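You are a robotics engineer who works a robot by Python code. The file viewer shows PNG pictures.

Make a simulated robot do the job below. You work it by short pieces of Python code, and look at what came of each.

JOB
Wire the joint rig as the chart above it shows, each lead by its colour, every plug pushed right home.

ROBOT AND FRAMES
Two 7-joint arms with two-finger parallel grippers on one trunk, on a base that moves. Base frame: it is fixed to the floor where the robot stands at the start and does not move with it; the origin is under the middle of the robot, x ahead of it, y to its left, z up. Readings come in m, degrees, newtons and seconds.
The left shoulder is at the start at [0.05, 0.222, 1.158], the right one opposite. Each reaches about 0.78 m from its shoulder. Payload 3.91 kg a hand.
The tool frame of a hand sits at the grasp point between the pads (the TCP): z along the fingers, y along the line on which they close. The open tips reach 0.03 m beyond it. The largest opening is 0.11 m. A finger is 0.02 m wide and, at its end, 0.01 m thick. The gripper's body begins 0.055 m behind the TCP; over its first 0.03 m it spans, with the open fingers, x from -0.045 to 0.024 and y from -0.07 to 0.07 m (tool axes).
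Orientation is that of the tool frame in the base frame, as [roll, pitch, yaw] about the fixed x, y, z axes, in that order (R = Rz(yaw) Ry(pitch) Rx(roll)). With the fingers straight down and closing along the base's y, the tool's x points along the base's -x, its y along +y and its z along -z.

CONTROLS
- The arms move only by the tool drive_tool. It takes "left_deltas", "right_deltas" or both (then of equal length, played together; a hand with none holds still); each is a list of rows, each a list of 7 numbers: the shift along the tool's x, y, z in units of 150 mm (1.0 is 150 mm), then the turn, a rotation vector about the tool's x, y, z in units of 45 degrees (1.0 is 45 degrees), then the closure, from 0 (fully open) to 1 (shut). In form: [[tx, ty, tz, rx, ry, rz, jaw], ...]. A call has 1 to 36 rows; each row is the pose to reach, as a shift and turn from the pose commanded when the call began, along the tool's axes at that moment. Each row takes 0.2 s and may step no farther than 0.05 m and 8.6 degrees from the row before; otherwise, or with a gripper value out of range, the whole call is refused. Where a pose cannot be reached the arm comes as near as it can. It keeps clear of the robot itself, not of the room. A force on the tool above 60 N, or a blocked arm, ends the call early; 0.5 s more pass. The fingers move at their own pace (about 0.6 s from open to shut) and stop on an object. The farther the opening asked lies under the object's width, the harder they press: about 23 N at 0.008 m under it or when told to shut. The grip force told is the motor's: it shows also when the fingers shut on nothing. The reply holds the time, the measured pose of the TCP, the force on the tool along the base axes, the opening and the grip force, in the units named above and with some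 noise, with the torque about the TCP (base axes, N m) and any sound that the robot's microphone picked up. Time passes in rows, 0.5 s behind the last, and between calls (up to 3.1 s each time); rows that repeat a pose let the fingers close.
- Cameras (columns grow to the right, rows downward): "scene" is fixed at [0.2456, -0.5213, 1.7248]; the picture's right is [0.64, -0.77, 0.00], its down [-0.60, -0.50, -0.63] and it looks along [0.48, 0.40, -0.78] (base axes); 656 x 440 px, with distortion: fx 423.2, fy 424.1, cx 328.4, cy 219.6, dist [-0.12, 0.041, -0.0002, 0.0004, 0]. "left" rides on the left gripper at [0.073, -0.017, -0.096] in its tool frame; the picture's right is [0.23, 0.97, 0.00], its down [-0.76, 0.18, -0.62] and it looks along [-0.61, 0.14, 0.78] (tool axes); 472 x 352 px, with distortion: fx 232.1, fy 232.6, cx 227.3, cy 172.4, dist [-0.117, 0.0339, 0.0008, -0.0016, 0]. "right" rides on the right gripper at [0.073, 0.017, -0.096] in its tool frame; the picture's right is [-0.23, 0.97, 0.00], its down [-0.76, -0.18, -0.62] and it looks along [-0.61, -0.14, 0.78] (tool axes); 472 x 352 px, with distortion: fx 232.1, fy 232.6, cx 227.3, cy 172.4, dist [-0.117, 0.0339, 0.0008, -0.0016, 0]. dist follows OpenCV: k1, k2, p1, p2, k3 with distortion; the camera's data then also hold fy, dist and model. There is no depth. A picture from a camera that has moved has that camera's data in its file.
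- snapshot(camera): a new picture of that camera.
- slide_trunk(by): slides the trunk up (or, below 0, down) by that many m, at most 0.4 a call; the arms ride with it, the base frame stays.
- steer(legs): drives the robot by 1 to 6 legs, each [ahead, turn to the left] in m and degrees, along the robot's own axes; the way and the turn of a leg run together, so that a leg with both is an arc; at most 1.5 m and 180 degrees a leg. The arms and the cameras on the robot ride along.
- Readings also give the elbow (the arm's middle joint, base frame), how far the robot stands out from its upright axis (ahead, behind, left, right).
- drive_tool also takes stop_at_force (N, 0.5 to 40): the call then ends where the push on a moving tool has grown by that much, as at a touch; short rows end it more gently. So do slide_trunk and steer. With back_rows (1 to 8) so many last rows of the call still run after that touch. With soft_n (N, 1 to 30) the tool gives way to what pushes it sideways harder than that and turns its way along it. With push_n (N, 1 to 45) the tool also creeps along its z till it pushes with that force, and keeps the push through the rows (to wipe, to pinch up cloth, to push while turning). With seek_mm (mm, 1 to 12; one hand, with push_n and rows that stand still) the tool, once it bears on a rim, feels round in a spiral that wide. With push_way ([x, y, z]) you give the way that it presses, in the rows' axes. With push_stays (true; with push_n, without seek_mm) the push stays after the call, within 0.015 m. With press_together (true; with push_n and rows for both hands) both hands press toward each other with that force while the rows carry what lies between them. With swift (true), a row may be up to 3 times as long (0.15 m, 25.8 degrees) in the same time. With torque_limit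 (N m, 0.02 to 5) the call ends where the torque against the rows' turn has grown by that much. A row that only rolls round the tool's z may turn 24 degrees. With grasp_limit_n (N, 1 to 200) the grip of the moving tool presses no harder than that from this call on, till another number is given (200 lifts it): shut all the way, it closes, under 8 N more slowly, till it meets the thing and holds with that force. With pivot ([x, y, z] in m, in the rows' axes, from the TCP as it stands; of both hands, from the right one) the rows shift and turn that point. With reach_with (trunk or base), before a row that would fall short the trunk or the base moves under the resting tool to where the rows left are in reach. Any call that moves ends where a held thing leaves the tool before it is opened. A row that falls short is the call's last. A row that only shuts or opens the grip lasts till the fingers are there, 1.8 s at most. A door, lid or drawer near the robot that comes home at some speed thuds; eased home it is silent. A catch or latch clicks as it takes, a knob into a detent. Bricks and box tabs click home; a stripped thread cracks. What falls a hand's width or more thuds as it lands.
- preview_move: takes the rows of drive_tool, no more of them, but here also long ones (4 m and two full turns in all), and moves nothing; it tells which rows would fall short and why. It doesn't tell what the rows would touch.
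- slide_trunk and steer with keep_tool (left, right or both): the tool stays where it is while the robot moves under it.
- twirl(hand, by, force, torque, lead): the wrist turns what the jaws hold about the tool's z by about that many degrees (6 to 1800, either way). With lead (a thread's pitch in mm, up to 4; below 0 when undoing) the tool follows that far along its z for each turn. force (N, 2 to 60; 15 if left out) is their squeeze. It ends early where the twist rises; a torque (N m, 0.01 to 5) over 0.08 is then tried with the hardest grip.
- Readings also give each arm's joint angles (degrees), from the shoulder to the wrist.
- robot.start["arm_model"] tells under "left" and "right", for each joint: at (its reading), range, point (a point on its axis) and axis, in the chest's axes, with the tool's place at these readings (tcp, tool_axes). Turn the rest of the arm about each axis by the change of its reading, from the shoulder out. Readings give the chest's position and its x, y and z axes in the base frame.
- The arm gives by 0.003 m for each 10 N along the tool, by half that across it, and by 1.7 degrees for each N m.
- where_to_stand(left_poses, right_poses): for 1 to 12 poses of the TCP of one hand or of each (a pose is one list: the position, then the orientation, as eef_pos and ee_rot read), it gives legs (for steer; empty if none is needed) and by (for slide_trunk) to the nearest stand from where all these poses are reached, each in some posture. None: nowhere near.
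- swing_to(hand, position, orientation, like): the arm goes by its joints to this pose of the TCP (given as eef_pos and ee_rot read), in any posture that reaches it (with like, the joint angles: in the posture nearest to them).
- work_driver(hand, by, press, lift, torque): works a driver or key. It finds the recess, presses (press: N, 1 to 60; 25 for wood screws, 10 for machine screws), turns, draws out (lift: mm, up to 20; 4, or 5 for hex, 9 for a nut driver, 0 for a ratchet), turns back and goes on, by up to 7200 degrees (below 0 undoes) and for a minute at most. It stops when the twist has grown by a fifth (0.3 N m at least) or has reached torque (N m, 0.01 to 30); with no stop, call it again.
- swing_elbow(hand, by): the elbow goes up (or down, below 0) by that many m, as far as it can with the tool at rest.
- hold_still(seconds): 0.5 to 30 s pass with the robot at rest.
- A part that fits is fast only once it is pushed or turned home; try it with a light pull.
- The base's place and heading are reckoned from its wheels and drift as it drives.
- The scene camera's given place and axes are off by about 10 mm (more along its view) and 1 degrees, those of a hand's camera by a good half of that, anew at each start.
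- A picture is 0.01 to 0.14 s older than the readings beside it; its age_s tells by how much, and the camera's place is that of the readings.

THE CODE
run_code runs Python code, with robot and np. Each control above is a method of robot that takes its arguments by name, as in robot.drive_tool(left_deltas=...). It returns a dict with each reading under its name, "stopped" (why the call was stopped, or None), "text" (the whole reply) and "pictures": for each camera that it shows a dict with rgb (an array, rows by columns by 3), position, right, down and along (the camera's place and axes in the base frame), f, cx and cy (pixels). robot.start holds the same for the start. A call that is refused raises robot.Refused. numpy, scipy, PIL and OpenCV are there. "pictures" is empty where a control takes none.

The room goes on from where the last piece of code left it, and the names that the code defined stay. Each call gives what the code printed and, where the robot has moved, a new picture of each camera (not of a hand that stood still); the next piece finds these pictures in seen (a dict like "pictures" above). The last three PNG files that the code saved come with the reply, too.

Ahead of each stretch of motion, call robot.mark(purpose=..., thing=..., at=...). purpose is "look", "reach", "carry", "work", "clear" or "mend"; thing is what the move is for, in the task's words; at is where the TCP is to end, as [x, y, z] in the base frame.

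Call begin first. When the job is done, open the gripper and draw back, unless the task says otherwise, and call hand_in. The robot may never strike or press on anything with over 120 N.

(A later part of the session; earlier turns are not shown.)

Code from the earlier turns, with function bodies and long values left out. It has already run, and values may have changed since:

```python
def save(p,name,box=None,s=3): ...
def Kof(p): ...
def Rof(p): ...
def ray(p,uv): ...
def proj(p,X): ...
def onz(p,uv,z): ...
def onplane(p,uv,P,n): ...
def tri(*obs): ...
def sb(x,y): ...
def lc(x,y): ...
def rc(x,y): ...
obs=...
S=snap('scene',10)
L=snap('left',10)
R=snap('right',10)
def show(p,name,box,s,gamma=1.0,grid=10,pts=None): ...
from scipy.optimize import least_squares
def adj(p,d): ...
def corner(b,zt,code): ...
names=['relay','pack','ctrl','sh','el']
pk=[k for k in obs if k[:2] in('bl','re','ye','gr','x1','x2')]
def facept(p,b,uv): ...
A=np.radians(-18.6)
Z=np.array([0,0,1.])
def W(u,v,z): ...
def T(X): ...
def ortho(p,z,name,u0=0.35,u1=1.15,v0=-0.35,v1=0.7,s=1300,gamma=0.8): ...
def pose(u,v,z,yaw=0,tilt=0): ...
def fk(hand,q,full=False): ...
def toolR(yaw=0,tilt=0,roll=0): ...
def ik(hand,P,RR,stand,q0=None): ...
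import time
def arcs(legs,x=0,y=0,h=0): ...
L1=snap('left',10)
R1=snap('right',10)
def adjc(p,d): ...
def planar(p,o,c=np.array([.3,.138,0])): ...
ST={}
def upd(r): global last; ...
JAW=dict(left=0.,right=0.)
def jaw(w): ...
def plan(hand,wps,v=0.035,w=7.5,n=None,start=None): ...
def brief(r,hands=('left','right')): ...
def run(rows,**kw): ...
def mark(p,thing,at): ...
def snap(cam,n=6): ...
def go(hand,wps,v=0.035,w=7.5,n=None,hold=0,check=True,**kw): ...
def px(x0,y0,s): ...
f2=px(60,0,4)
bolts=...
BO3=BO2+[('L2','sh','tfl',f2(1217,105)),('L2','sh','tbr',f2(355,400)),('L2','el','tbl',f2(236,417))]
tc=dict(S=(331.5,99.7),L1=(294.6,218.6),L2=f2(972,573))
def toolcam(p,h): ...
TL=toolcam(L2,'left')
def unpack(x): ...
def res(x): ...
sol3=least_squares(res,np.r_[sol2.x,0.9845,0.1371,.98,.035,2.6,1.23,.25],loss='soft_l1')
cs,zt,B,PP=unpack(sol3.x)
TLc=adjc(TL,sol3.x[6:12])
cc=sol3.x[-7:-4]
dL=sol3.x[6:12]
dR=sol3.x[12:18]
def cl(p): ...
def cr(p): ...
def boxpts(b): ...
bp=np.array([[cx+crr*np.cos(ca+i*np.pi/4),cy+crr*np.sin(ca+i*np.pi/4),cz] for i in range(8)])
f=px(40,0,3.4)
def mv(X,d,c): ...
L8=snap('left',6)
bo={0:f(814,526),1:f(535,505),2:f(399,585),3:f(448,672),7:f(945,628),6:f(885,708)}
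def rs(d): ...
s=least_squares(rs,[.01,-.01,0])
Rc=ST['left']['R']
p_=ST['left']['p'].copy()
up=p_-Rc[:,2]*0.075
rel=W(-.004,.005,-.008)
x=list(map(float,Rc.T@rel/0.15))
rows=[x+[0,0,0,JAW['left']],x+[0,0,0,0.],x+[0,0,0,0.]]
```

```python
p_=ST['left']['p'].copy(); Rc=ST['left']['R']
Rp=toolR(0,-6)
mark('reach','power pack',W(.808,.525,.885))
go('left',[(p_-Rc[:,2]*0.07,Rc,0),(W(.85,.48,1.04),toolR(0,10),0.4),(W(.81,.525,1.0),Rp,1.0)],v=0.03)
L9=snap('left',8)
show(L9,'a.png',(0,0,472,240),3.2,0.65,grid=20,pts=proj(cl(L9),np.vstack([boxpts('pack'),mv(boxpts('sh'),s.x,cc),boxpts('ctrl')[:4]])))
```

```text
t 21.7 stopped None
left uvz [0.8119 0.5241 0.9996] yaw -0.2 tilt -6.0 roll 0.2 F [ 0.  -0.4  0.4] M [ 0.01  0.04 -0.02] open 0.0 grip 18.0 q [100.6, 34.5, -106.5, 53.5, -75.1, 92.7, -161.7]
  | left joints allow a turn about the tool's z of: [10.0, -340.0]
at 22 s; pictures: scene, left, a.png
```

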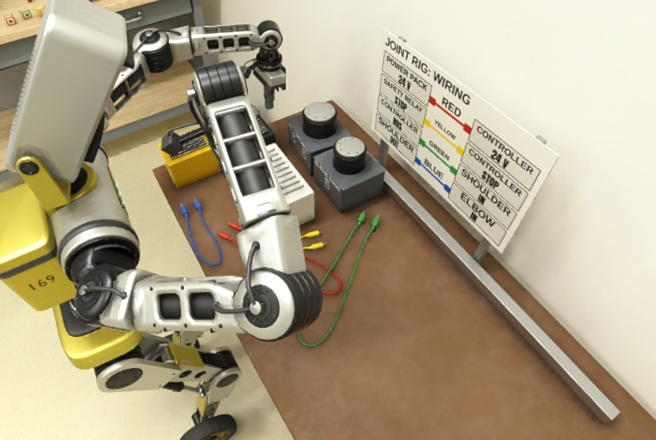

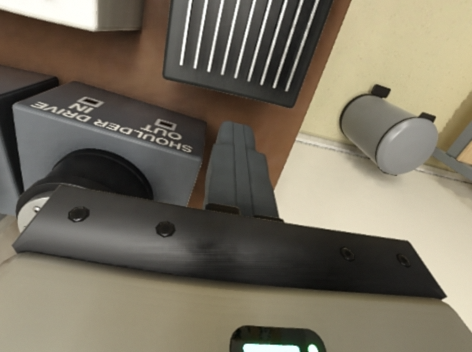

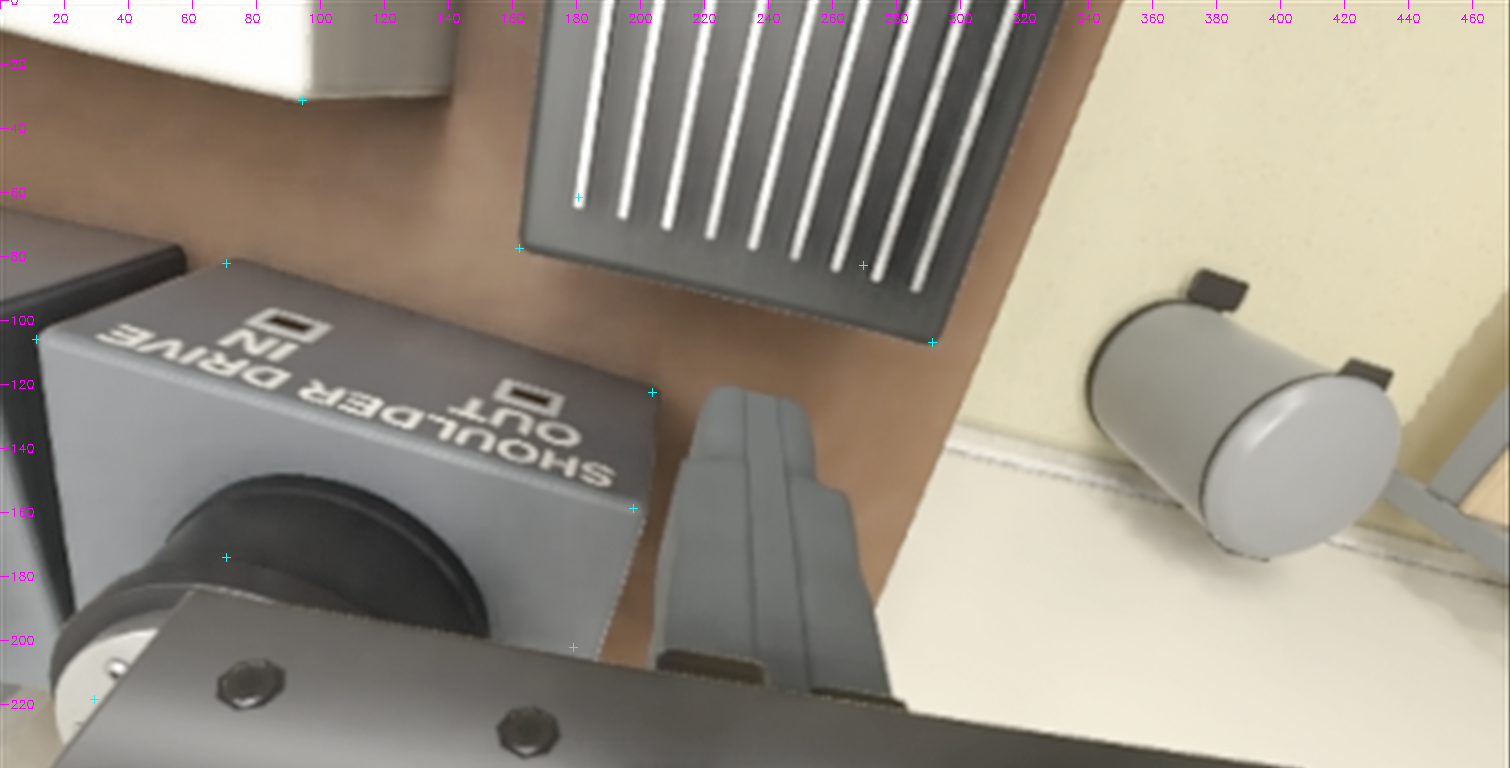

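```python
go('left',[(W(.808,.521,.93),Rp),(W(.806,.521,.882),Rp)],v=0.03)
mark('work','power pack',W(.773,.521,.882))
ST['left']['p']=W(.806,.521,.882);ST['left']['R']=Rp
go('left',[(W(.773,.521,.882),Rp)],v=0.005,stop_at_force=40)
L10=snap('left',6)
show(L10,'a.png',(0,0,472,240),3.2,0.65,grid=20,pts=proj(cl(L10),np.vstack([boxpts('pack')[:4],mv(boxpts('sh'),s.x,cc),boxpts('ctrl')[:4]])))
```

```text
t 23.3 stopped None
left uvz [0.8072 0.5207 0.8804] yaw 0.3 tilt -6.0 roll 0.4 F [ 1.8  0.9 -0.3] M [-0.03 -0.05  0.03] open 0.0 grip 18.1 q [88.4, 33.3, -108.4, 52.4, -77.3, 79.8, -161.2]
  | left joints allow a turn about the tool's z of: [10.0, -340.0]
t 25.5 stopped None
left uvz [0.7775 0.5199 0.8826] yaw 0.3 tilt -4.7 roll 0.2 F [14.9  1.3 -0.5] M [ 0.02 -0.4  -0.02] open 0.0 grip 17.7 q [90.5, 40.8, -109.2, 67.3, -80.1, 77.1, -153.9]
  | left joints allow a turn about the tool's z of: [10.0, -330.0]
at 26 s; pictures: scene, left, a.png
```

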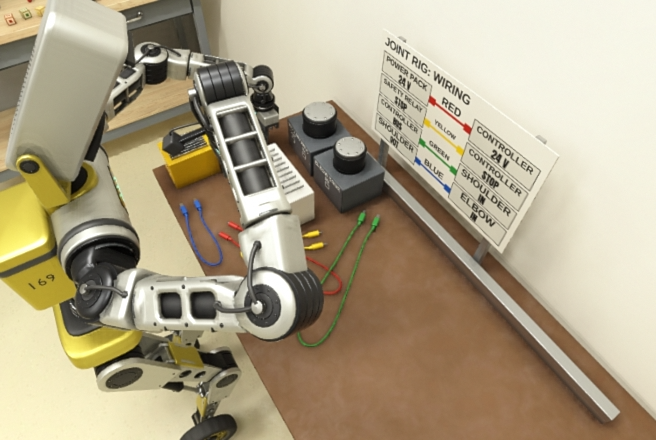

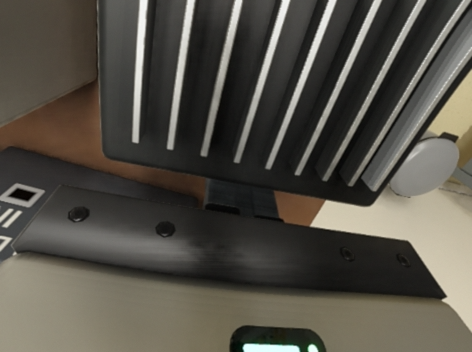

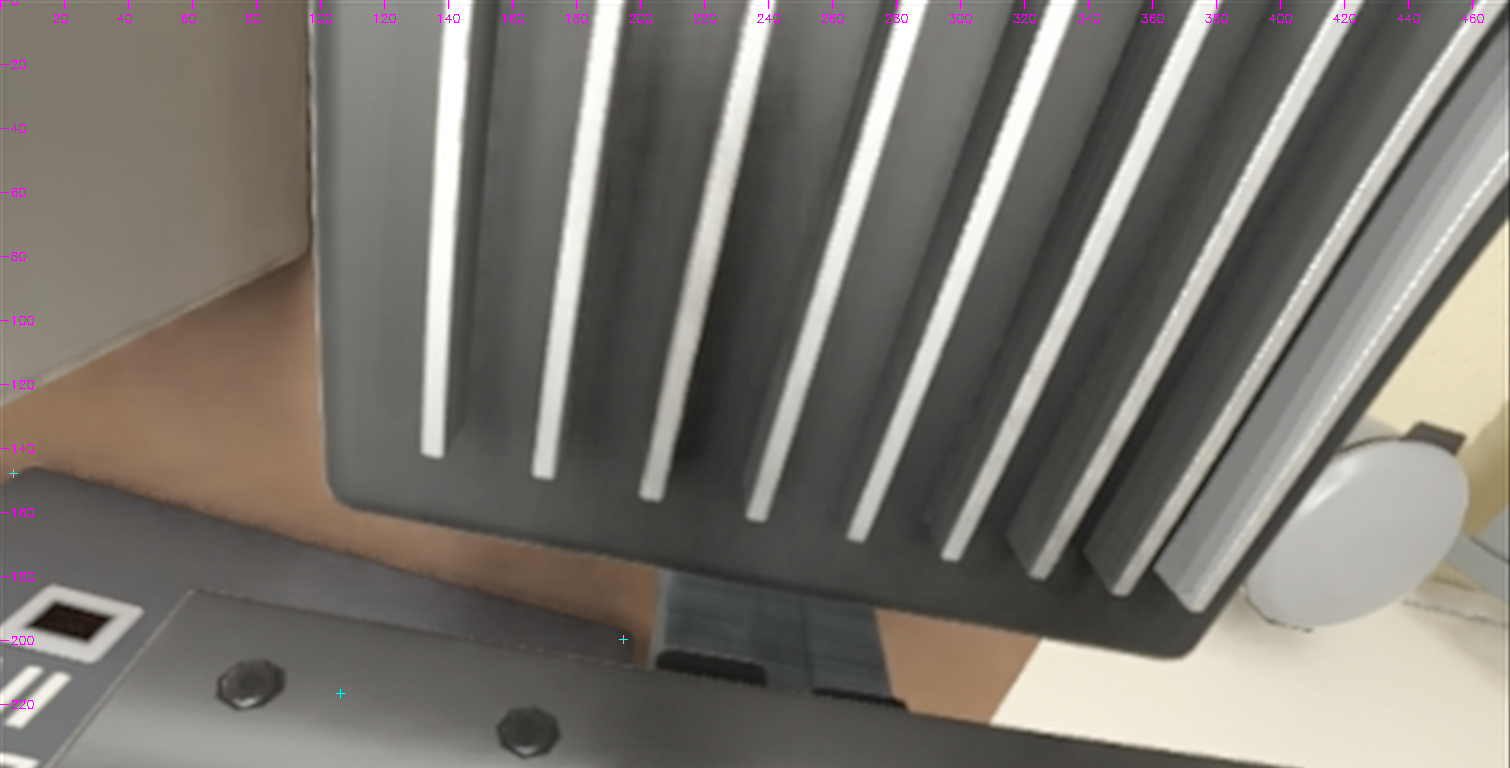

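```python
f=px(0,0,3.2)
print(T(onz(cl(L10),f(330,506),.9163)),T(onz(cl(L10),f(1190,664),.9163)))
print('fin top',tri((cl(L9),f(579,206)),(cl(L10),f(433,457)))[0], 'finger',onplane(TL,f(720,386),[0,0,.03],Z),onplane(TL,f(800,400),[0,0,.03],Z),onplane(TL,f(763,393),[0,0,.03],Z))
shb=B['sh'].copy(); c0=mv(corner(B['sh'],zt,'bfr')[None],s.x,cc)[0]; shb[:2]=c0[:2]; shb[2]+=s.x[2]; B['sh']=shb
for uv in[(55,584),(145,607),(95,663),(70,622),(55,603),(112,617),(85,642),(25,627)]: print(facept(cl(L10),shb,f(*uv))[1:])
for uv in[(290,325),(529,397)]: print(facept(cl(L9),shb,f(*uv))[1:])
```

```text
[0.7601 0.469  0.9163] [0.7593 0.5745 0.9163]
fin top [0.8912 0.1966 0.8674] finger [ 0.0123 -0.0053  0.03  ] [0.0129 0.0099 0.03  ] [0.0127 0.0028 0.03  ]
(np.float64(0.03350889427829076), np.float64(0.03326173310276359))
(np.float64(0.05368253541878137), np.float64(0.03306559950404253))
(np.float64(0.05433724278922198), np.float64(0.05184848947734433))
(np.float64(0.04324268340259772), np.float64(0.04285074641480191))
(np.float64(0.037222350202699137), np.float64(0.038693029533992895))
(np.float64(0.04954236210451565), np.float64(0.03847039378183603))
(np.float64(0.04923237113357622), np.float64(0.047136589355984415))
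(np.float64(0.03682945943425188), np.float64(0.04717266766596806))
(np.float64(0.042171423726896126), np.float64(0.03821974664588612))
(np.float64(0.12434075754235417), np.float64(0.03929829239168592))
at 26 s; pictures: none, as the robot has not moved
```

```python
ST['left']['p']=W(.773,.521,.882);ST['left']['R']=Rp
Rq=toolR(0,0,-8)
mark('reach','power pack',W(.662,.598,.881))
go('left',[(W(.785,.53,.884),toolR(0,-4,-2)),(W(.785,.59,.884),toolR(0,-2,-6)),(W(.76,.606,.884),Rq),(W(.675,.604,.882),Rq),(W(.662,.598,.881),Rq)],v=0.028)
ST['left']['p']=W(.662,.598,.881);ST['left']['R']=Rq
mark('work','power pack',W(.662,.553,.881))
go('left',[(W(.662,.553,.881),Rq)],v=0.005,stop_at_force=30)
L11=snap('left',6)
show(L11,'a.png',(0,0,472,240),3.2,0.65,grid=20,pts=proj(cl(L11),np.vstack([boxpts('ctrl')[:4]])))
```

```text
t 27.9 stopped None
left uvz [0.6615 0.5967 0.8803] yaw -0.1 tilt 0.1 roll -7.8 F [-0.3 -0.1  0.1] M [-0.01 -0.03 -0.02] open 0.0 grip 17.9 q [92.8, 73.2, -109.8, 98.1, -84.3, 69.6, -156.3]
  | left joints allow a turn about the tool's z of: [10.0, -330.0]
t 30.6 stopped None
left uvz [0.6589 0.5555 0.8796] yaw 0.3 tilt -0.1 roll -7.6 F [-4.1 12.2  0.5] M [-0.01  0.02  0.09] open 0.0 grip 18.2 q [92.4, 69.6, -110.1, 102.4, -86.3, 68.5, -147.7]
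  | left joints allow a turn about the tool's z of: [20.0, -320.0]
at 31 s; pictures: scene, left, a.png
```

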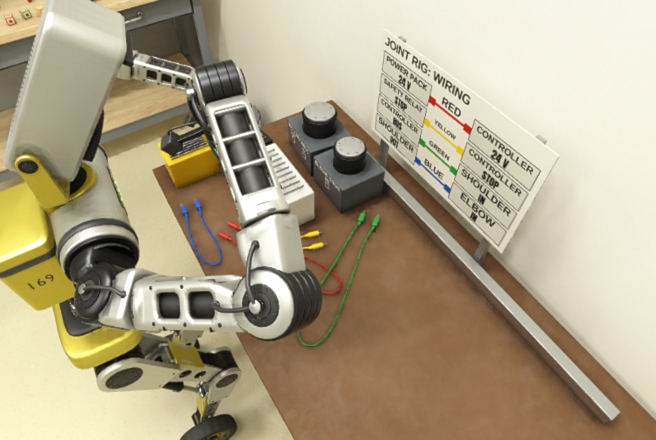

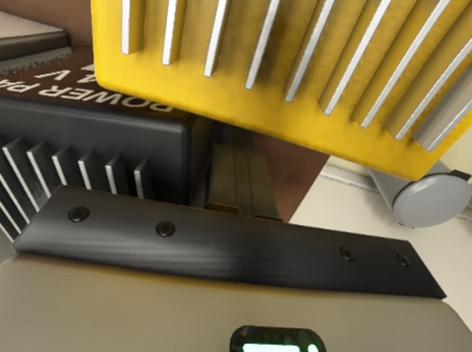

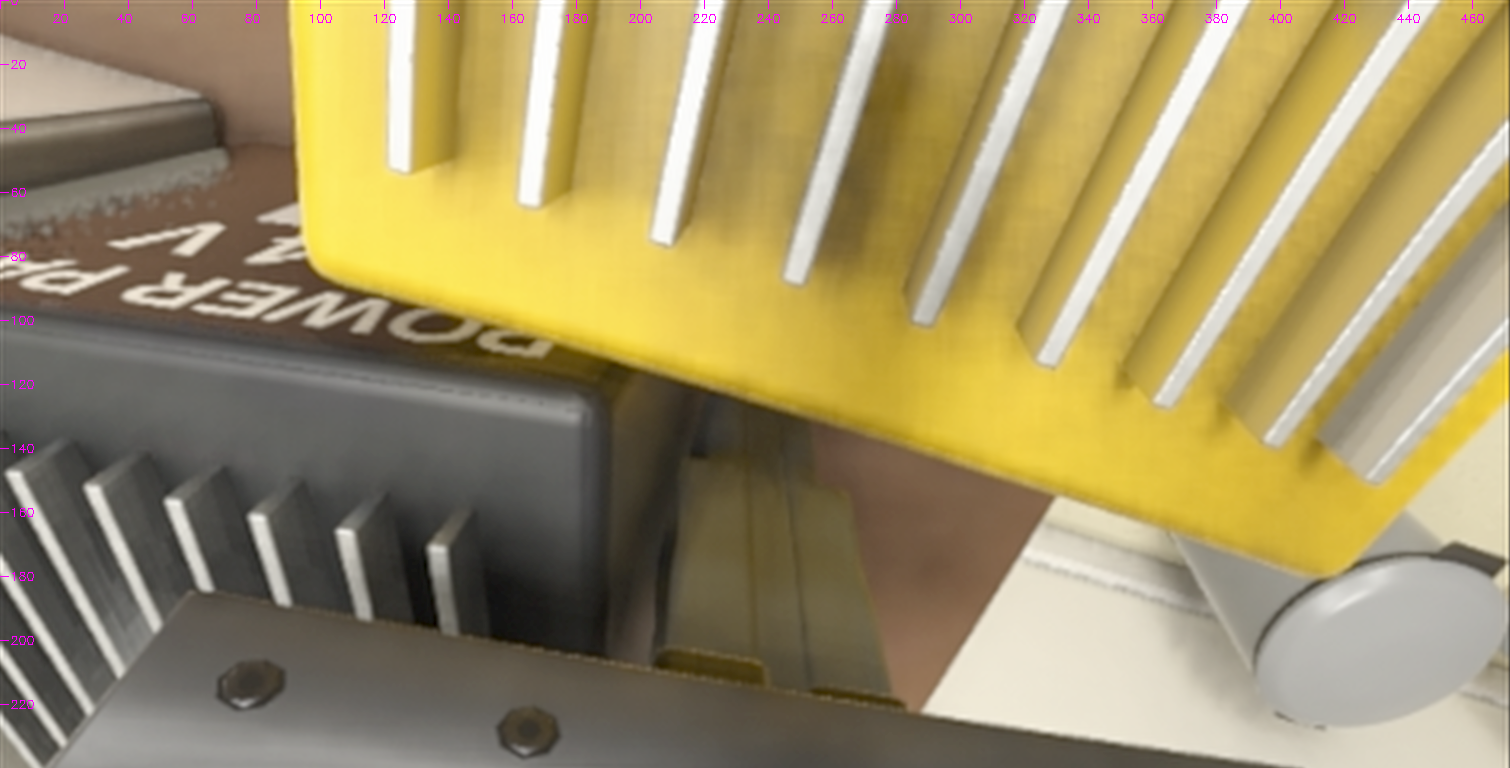

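```python
p=cl(L11)
a=T(onz(p,f(603,392),.9163));b=T(onz(p,f(0,305),.9163));c=T(onz(p,f(606,640),.9163));print(a,b,c,np.degrees(np.arctan2(b[0]-a[0],a[1]-b[1])))
print('relay',T(onz(p,f(308,278),.9147)),T(onz(p,f(1340,582),.9147)),'ctrl bfl',T(onz(p,f(212,100),zt)),'pack bfr',T(onz(p,f(228,150),zt)))
```

```text
[0.619  0.5361 0.9163] [0.6277 0.4708 0.9163] [0.6508 0.5412 0.9163] 7.551336762207996
relay [0.6164 0.5058 0.9147] [0.6161 0.6146 0.9147] ctrl bfl [0.627  0.4242 0.8206] pack bfr [0.6365 0.4266 0.8206]
at 31 s; pictures: none, as the robot has not moved
```

```python
def go2(wl,wr,v=0.035,w=7.5,**kw):
    a=plan('left',wl,v,w); b=plan('right',wr,v,w); n=max(len(a),len(b))
    a=plan('left',wl,v,w,n); b=plan('right',wr,v,w,n); n=max(len(a),len(b)); a+=[a[-1]]*(n-len(a)); b+=[b[-1]]*(n-len(b))
    t=robot.preview_move(left_deltas=a,right_deltas=b)['text']
    if not t.startswith('every row is in reach'): print('PREVIEW',t); raise RuntimeError('not in reach')
    return run({'left':a,'right':b},**kw)
ST['left']['p']=W(.662,.553,.881);ST['left']['R']=Rq
Rb=toolR(90,12)
gb=W(.508,.417,zt+.005)-Rb[:,2]*0.027
hov=gb-Rb[:,2]*0.065
print(T(gb),T(hov))
mark('reach','blue lead plug',gb)
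r=go2([(W(.662,.566,.90),Rq),(W(.655,.565,.975),toolR(5,0,-4)),(W(.57,.47,.985),toolR(55,8),jaw(.032)),(hov,Rb,jaw(.032))],[(W(.47,-.15,1.04),toolR(0,0))])
L12=snap('left',8)
show(L12,'a.png',(130,20,330,200),7,0.8)
```

```text
[0.508  0.4114 0.852 ] [0.508  0.3979 0.9156]
t 34.4 stopped None
left uvz [0.507  0.3972 0.9157] yaw 90.0 tilt 12.2 roll 0.2 F [-0.3 -0.2 -0.3] M [-0.03 -0.    0.03] open 0.0325 grip 0.1 q [97.1, 43.3, -111.8, 140.3, -97.9, 87.3, 8.1]
right uvz [ 0.4704 -0.1497  1.0381] yaw -0.2 tilt 0.1 roll 0.1 F [-0.4  0.2 -0.2] M [-0.01  0.03  0.  ] open 0.11 grip 0.0 q [109.5, 103.8, -88.5, 137.3, -77.7, 107.0, -145.6]
  | left joints allow a turn about the tool's z of: [180.0, -160.0]
  | right joints allow a turn about the tool's z of: [320.0, -20.0]
at 34 s; pictures: scene, right, left, a.png
```

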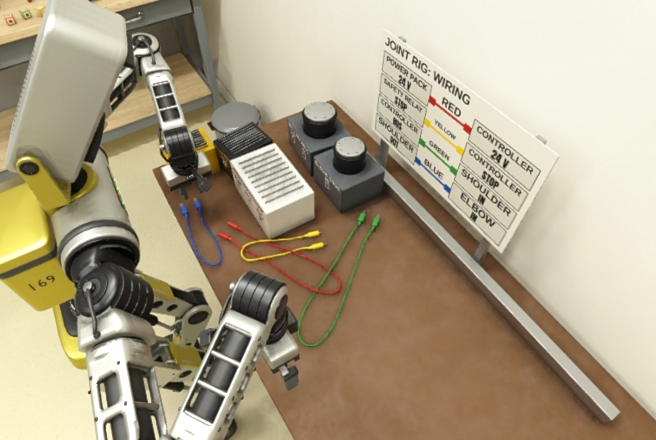

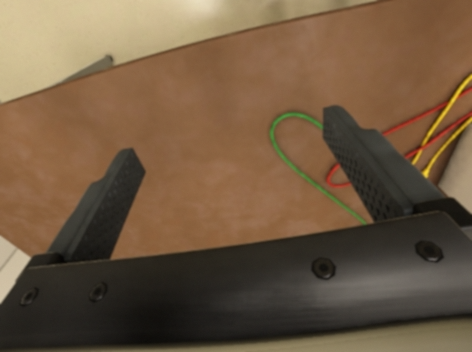

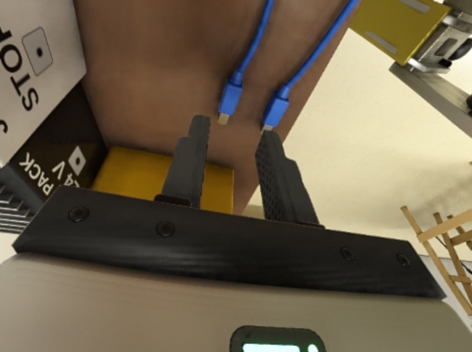

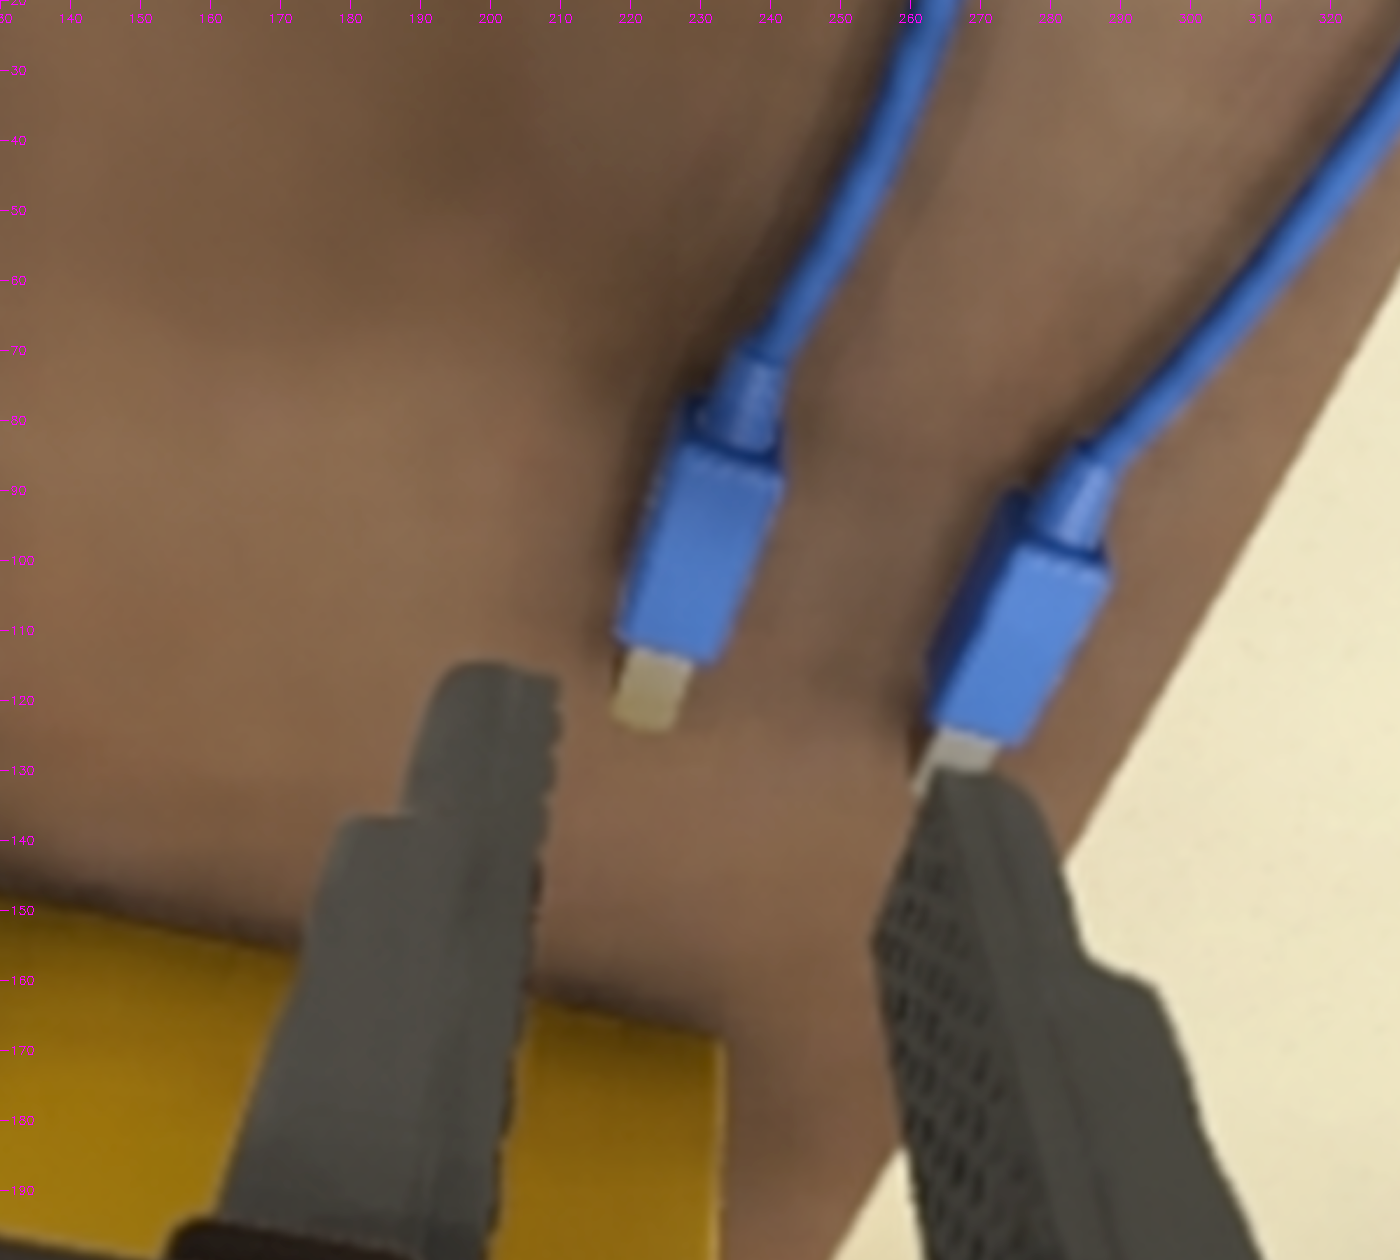

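```python
show(L12,'a.png',(0,0,250,230),6,0.6,grid=20,pts=proj(cl(L12),np.vstack([boxpts('ctrl')[[0,4]],boxpts('relay')[[5,7]],W(.6263,.484,zt+.043),W(.6275,.384,zt+.043)])))
p=cl(L12); f=px(130,20,7)
for n,uv in dict(rl=(678,455),rr=(787,478),fl=(620,635),fr=(714,664)).items(): print(n,T(onz(p,f(*uv),zt+.011)))
for n,uv in dict(rbl=(685,395),tipl=(613,722),tipr=(672,733),relief=(763,350)).items(): print(n,T(onz(p,f(*uv),zt)),T(onz(p,f(*uv),zt+.008)))
```

```text
rl [0.512  0.3963 0.8316]
rr [0.4997 0.3958 0.8316]
fl [0.5131 0.4213 0.8316]
fr [0.5012 0.4223 0.8316]
rbl [0.512  0.395  0.8206] [0.5127 0.3908 0.8286]
tipl [0.5102 0.4432 0.8206] [0.511  0.4368 0.8286]
tipr [0.5022 0.4428 0.8206] [0.5033 0.4365 0.8286]
relief [0.5049 0.3874 0.8206] [0.5059 0.3836 0.8286]
at 34 s; pictures: a.png
```

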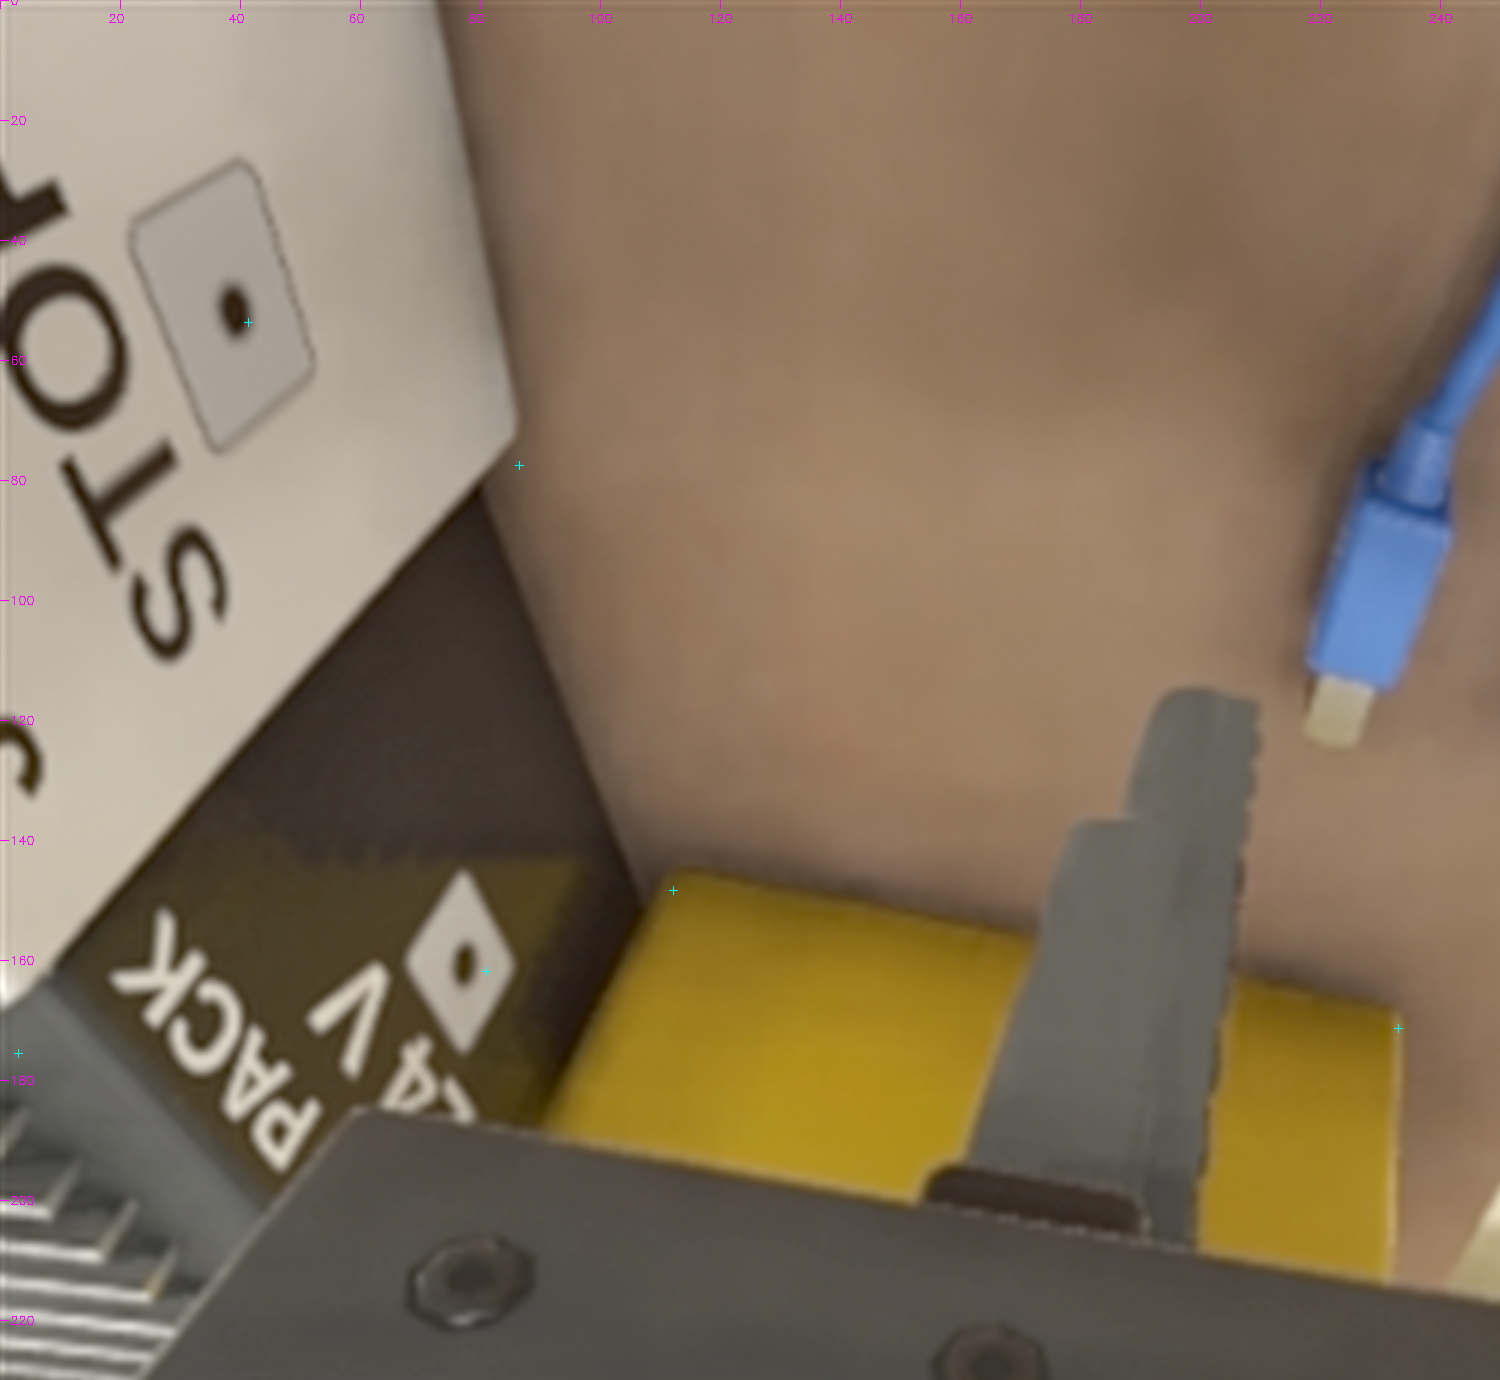

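```python
def proj(p,X):
    c=(np.atleast_2d(np.array(X,float))-p['position'])@Rof(p).T; x=c[:,0]/c[:,2]; y=c[:,1]/c[:,2]; r2=x*x+y*y; k1,k2,p1,p2,k3=p['dist']; g=1+k1*r2+k2*r2*r2
    return np.c_[p['f']*(x*g+2*p1*x*y+p2*(r2+2*x*x))+p['cx'],p['fy']*(y*g+p1*(r2+2*y*y)+2*p2*x*y)+p['cy']]
def nomcam(h):
    sg=1 if h=='left' else -1
    a=np.array([-0.6070,sg*0.1420,0.7820]); a/=np.linalg.norm(a); r=np.array([sg*0.1420,0.6070,0]); r/=np.linalg.norm(r)
    q=dict(L); q.update(position=np.array([.073,-sg*.017,-.096]),right=r,down=np.cross(a,r),along=a); return q
NL=nomcam('left');print(NL['right'],NL['down'])
PIC=dict(S=(S,'S',0),L=(L,'L',0),R=(R,'R',0),L1=(L1,'L',1),R1=(R1,'R',1),**{k:(globals()[k],'L',1) for k in('L2','L3','L4','L7','L8','L9','L10','L11','L12')})
PAR={}; PRI={}
def par(k,v,sd=None):
    PAR[k]=np.array(v,float).ravel()
    if sd is not None: PRI[k]=(PAR[k].copy(),np.array(sd,float)*np.ones(len(PAR[k])))
par('mS',np.zeros(6),[.007,.007,.012,.012,.012,.012]);par('mL',np.zeros(6),[.0035,.0035,.006,.007,.007,.007]);par('mR',np.zeros(6),[.0035,.0035,.006,.007,.007,.007])
par('st0',np.zeros(3),[.01,.01,.02]);par('zt',[zt]);par('fing',[.009,.03,0],[.002,.0015,.001])
B0=unpack(sol3.x)[2]
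for k in names: par('dim_'+k,B0[k][3:]);par('pos_'+k,B0[k][:3])
par('pos_sh2',B['sh'][:3]);par('pos_pack2',np.r_[W(.634,.431,0)[:2],A+.14])
par('hs',[.043])
SOCK=dict(BUS=('ctrl',.039),V24=('ctrl',.109),STOP=('ctrl',.179),PACK=('pack',.053),elIN=('el',.074),shIN=('sh',.043),shOUT=('sh',.123),RELAY=('relay',.054))
for k,(b,o) in SOCK.items(): par('so_'+k,[o],[.003])
def boxof(P,b): return np.r_[P['pos_'+b],P['dim_'+b.rstrip('0123456789')]]
def onface(P,b,o,h,out=0):
    x,y,a=P['pos_'+b]; return np.array([x-np.sin(a)*o-out*np.cos(a),y+np.cos(a)*o-out*np.sin(a),P['zt'][0]+h])
def point(P,key):
    if key[0]=='c':
        b=boxof(P,key[1]); return corner(b,P['zt'][0],key[2])
    if key[0]=='s': return onface(P,key[1],P['so_'+key[2]][0],P['hs'][0])
    if key[0]=='p': return P['pt_'+key[1]]
    if key[0]=='t': return np.r_[P['pt_'+key[1]],P['zt'][0]+key[2]]
OBS=[]
def ob(pic,key,uv,sd=0.7): OBS.append((pic,key,np.array(uv,float),sd))
for c,b,code,uv in BO3: ob(c,('c',b,code),uv,1.0 if c!='L2' else 2)
for k,xy in zip(pk,PP):
    par('pt_'+k,xy)
    for c,uv in obs[k].items(): ob(c,('t',k,.006),uv,0.8)
for i,o in enumerate(bolts):
    par('pt_b%d'%i,bp[i])
    for c,uv in o.items(): ob(c,('p','b%d'%i),uv,0.5)
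f=px(40,0,3.4)
for i,uv in {0:(713,623),1:(471,617),2:(394,675),7:(883,692)}.items(): ob('L3',('p','b%d'%i),f(*uv),1.5)
par('pt_tc',sol3.x[-2:])
for c,uv in tc.items(): ob(c,('t','tc',0),uv)
for c,uv in dict(L3=(157,495),L4=(130,482),L7=(178,455),L8=(195,401)).items(): ob(c,('c','el','tbl'),f(*uv),2)
for n,b,uv in[('BUS','ctrl',(171.1,157.9)),('V24','ctrl',(198.9,171.1)),('STOP','ctrl',(224.3,183.1)),('PACK','pack',(263.1,209.3))]: ob('L',('s',b,n),uv,.4)
for n,b,uv in[('elIN','el',(176.9,128.4)),('shIN','sh',(251.6,135.9)),('shOUT','sh',(287.4,143.1))]: ob('L1',('s',b,n),uv,.4)
ob('R1',('s','ctrl','BUS'),(333.7,71.8),.6);ob('R1',('s','ctrl','V24'),(371.2,64.8),.6);ob('S',('s','el','elIN'),(326.7,185.3),.6)
f=px(0,0,6)
ob('L12',('s','ctrl','STOP'),f(234,310),.4);ob('L12',('s','pack2','PACK'),f(464,963),.4)
for b,c,uv in[('ctrl','bfl',(520,432)),('relay','bbr',(668,868)),('relay','bfr',(1402,1010))]: ob('L12',('c',b,c),f(*uv),2.5)
f=px(0,0,3.2)
for b,c,uv in[('ctrl','tbl',(310,100)),('ctrl','bbl',(452,95)),('pack','tbr',(519,247)),('pack','tbl',(937,344)),('sh2','bfr',(232,258)),('sh2','bfl',(660,390)),('sh2','tfl',(645,505)),('sh2','tfr',(38,335)),('el','bfl',(183,245))]: ob('L9',('c',b,c),f(*uv),2)
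ob('L9',('s','sh2','shIN'),f(290,325),.4);ob('L9',('s','sh2','shOUT'),f(529,397),.4);ob('L10',('s','sh2','shIN'),f(70,622),.4)
for b,c,uv in[('sh2','bfr',(28,465)),('sh2','bfl',(633,635))]: ob('L10',('c',b,c),f(*uv),2.5)
for b,c,uv in[('relay','tbr',(308,278)),('relay','tbl',(1340,582)),('ctrl','bfl',(212,100)),('pack2','tfl',(603,392))]: ob('L11',('c',b,c),f(*uv),5)
ob('L11',('c','pack2','bfr'),f(228,150),8)
f=px(130,20,7)
ob('L12',('t','blue2',.006),f(702,548),2.5);ob('L12',('t','blue1',.006),f(1010,628),2.5)
FO=[((1,-1),.0549,(144.5,103.5)),((-1,-1),.0549,(143.8,130.5)),((1,1),.0549,(319.5,143.3)),((-1,1),.0549,(307.5,165.5)),((1,-1),.01625,f(558,678)),((1,1),.01625,f(932,768)),((-1,1),.01625,f(872,935))]
def cam(P,k):
    p,m,st=PIC[k]
    if st!=STAND and 'st%d'%st in P: p=planar(p,P['st%d'%st])
    return adjc(p,P['m'+m]+P.get('n_'+k,0))
STAND=1
def solve(free=None,verbose=True):
    for k,(p,m,st) in PIC.items():
        if m!='S' and 'n_'+k not in PAR: par('n_'+k,np.zeros(6),[.0006]*3+[.003]*3)
    keys=[k for k in PAR if free is None or free(k)]; ix=np.cumsum([0]+[len(PAR[k]) for k in keys])
    byp={}
    for o in OBS: byp.setdefault(o[0],[]).append(o)
    def un(x): P=dict(PAR); P.update({k:x[ix[i]:ix[i+1]] for i,k in enumerate(keys)}); return P
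    def rs(x):
        P=un(x); r=[]
        for k,os_ in byp.items():
            r.append(((proj(cam(P,k),[point(P,o[1]) for o in os_])-np.array([o[2] for o in os_]))/np.array([o[3] for o in os_])[:,None]).ravel())
        a,z,x0=P['fing']; r.append(((proj(adjc(NL,P['mL']),[[x0+sx*a,sy*y,z] for (sx,sy),y,uv in FO])-np.array([o[2] for o in FO]))/1.2).ravel())
        r+=[(P[k]-m)/sd for k,(m,sd) in PRI.items()]
        return np.concatenate(r)
    s=least_squares(rs,np.concatenate([PAR[k] for k in keys]),loss='soft_l1',x_scale='jac',max_nfev=40); PAR.update(un(s.x))
    sd=np.sqrt(np.diag(np.linalg.pinv(s.jac.T@s.jac))); SD={k:sd[ix[i]:ix[i+1]] for i,k in enumerate(keys)}
    if verbose:
        print('rms',np.sqrt(np.mean(s.fun**2)))
        for o in OBS:
            e=proj(cam(PAR,o[0]),point(PAR,o[1]))[0]-o[2]
            if np.abs(e).max()>2.5*o[3]: print('  out',o[0],o[1],e.round(1))
    return SD
t0=time.time();SD=solve();print(time.time()-t0)
for k in('mL','mR','mS','st0','zt','fing','hs'): print(k,PAR[k],SD[k])
for k in names: print(k,PAR['dim_'+k])
for k in names+['sh2','pack2']: print(k,T([*PAR['pos_'+k][:2],0]),np.degrees(PAR['pos_'+k][2]-A))
print({k:PAR[k].round(4) for k in PAR if k.startswith('so_')})
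```

```text
[0.2278 0.9737 0.    ] [-0.7614  0.1781 -0.6233]
rms 0.46047279185881296
19.34389638900757
mL [-0.0036  0.0001 -0.001  -0.0029  0.004  -0.0079] [0.0007 0.0015 0.0012 0.0032 0.0036 0.0032]
mR [ 0.0014 -0.0008  0.0119 -0.0008  0.0018 -0.0011] [0.0023 0.0025 0.0027 0.0043 0.0047 0.0039]
mS [ 0.004  -0.0012 -0.0048 -0.0098  0.0163 -0.008 ] [0.0059 0.005  0.0044 0.0043 0.0051 0.0046]
st0 [ 0.0024  0.0045 -0.007 ] [0.0022 0.0027 0.0047]
zt [0.822] [0.0019]
fing [0.0091 0.0293 0.003 ] [0.0004 0.0014 0.0012]
hs [0.0451] [0.001]
relay [0.1074 0.138  0.0947]
pack [0.1061 0.1362 0.0951]
ctrl [0.2184 0.1378 0.1057]
sh [0.1656 0.1375 0.0943]
el [0.1472 0.1378 0.0949]
relay [0.4808 0.5061 0.    ] -0.08579208632992592
pack [0.655  0.4666 0.    ] 0.268306610381037
ctrl [0.6275 0.2041 0.    ] -0.5466435732361375
sh [0.8196 0.3597 0.    ] 0.11109603941167277
el [0.8352 0.1765 0.    ] -0.6665061109044635
sh2 [0.8365 0.3429 0.    ] -6.37714964991316
pack2 [0.6394 0.4301 0.    ] 9.209610405763124
{'so_BUS': array([0.0394]), 'so_V24': array([0.1099]), 'so_STOP': array([0.1799]), 'so_PACK': array([0.0539]), 'so_elIN': array([0.0738]), 'so_shIN': array([0.0433]), 'so_shOUT': array([0.1231]), 'so_RELAY': array([0.054])}
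at 34 s; pictures: none, as the robot has not moved
```

```python
def sync():
    global zt,dL,dR,TLc
    zt=PAR['zt'][0]; dL=PAR['mL']; dR=PAR['mR']; TLc=adjc(NL,dL)
sync()
p=cam(PAR,'L12'); f=px(130,20,7)
def plugpts(q,loc):
    u,v,a=q[:3]; e=np.array([np.cos(a),np.sin(a),0]); l=np.array([-np.sin(a),np.cos(a),0])
    return np.array([W(*(np.array([u,v,zt])+x*e+y*l+z*Z)) for x,y,z in loc])
o2=[((-1,-1,1),(678,455)),((-1,1,1),(787,478)),((0,-1,1),(620,635)),((0,1,1),(714,664)),((-1,-1,0),(685,393))]
o1=[((-1,-1,1),(1020,548)),((-1,1,1),(1112,572)),((0,-1,1),(933,720)),((0,1,1),(1020,747)),((-1,-1,0),(1008,488)),((0,-1,0),(925,655))]
def rs(x):
    Lb,Wb,Hb=x[6:]; r=[]
    for q,os_ in((x[:3],o2),(x[3:6],o1)):
        r.append((proj(p,plugpts(q,[(a*Lb,b*Wb/2,c*Hb) for (a,b,c),_ in os_]))-np.array([f(*uv) for _,uv in os_])).ravel())
    return np.concatenate(r)
s=least_squares(rs,[.507,.425,np.pi/2,.467,.425,np.pi/2,.027,.012,.011]);print(s.x,np.degrees(s.x[[2,5]]),s.fun.round(1))
Hb=s.x[8]
for uv in[(613,722),(672,733),(630,648),(692,660),(763,350)]: print(T(onz(p,f(*uv),zt+Hb/2+.002)))
```

```text
[0.5093 0.4236 1.5213 0.4695 0.425  1.5314 0.0258 0.0118 0.0129] [87.1663 87.7416] [ 0.3 -0.6 -0.5  0.4 -0.   0.4  0.1 -0.1  0.1 -0.1 -0.3 -0.1  0.2  0.6 -0.1 -0.   0.  -0.5 -0.  -0.2  0.2  0.2]
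[0.513  0.4395 0.8305]
[0.5053 0.4392 0.8305]
[0.5133 0.4276 0.8305]
[0.5055 0.4274 0.8305]
[0.5077 0.3862 0.8305]
at 34 s; pictures: none, as the robot has not moved
```

```python
L12b=snap('left',20)
show(L12b,'a.png',(205,62,300,142),15,0.6)
show(L10,'b.png',(0,170,60,240),16,0.7)
show(L,'c.png',(245,115,290,160),22,0.7,grid=5)
```

```text
at 34 s; pictures: a.png, b.png, c.png
```

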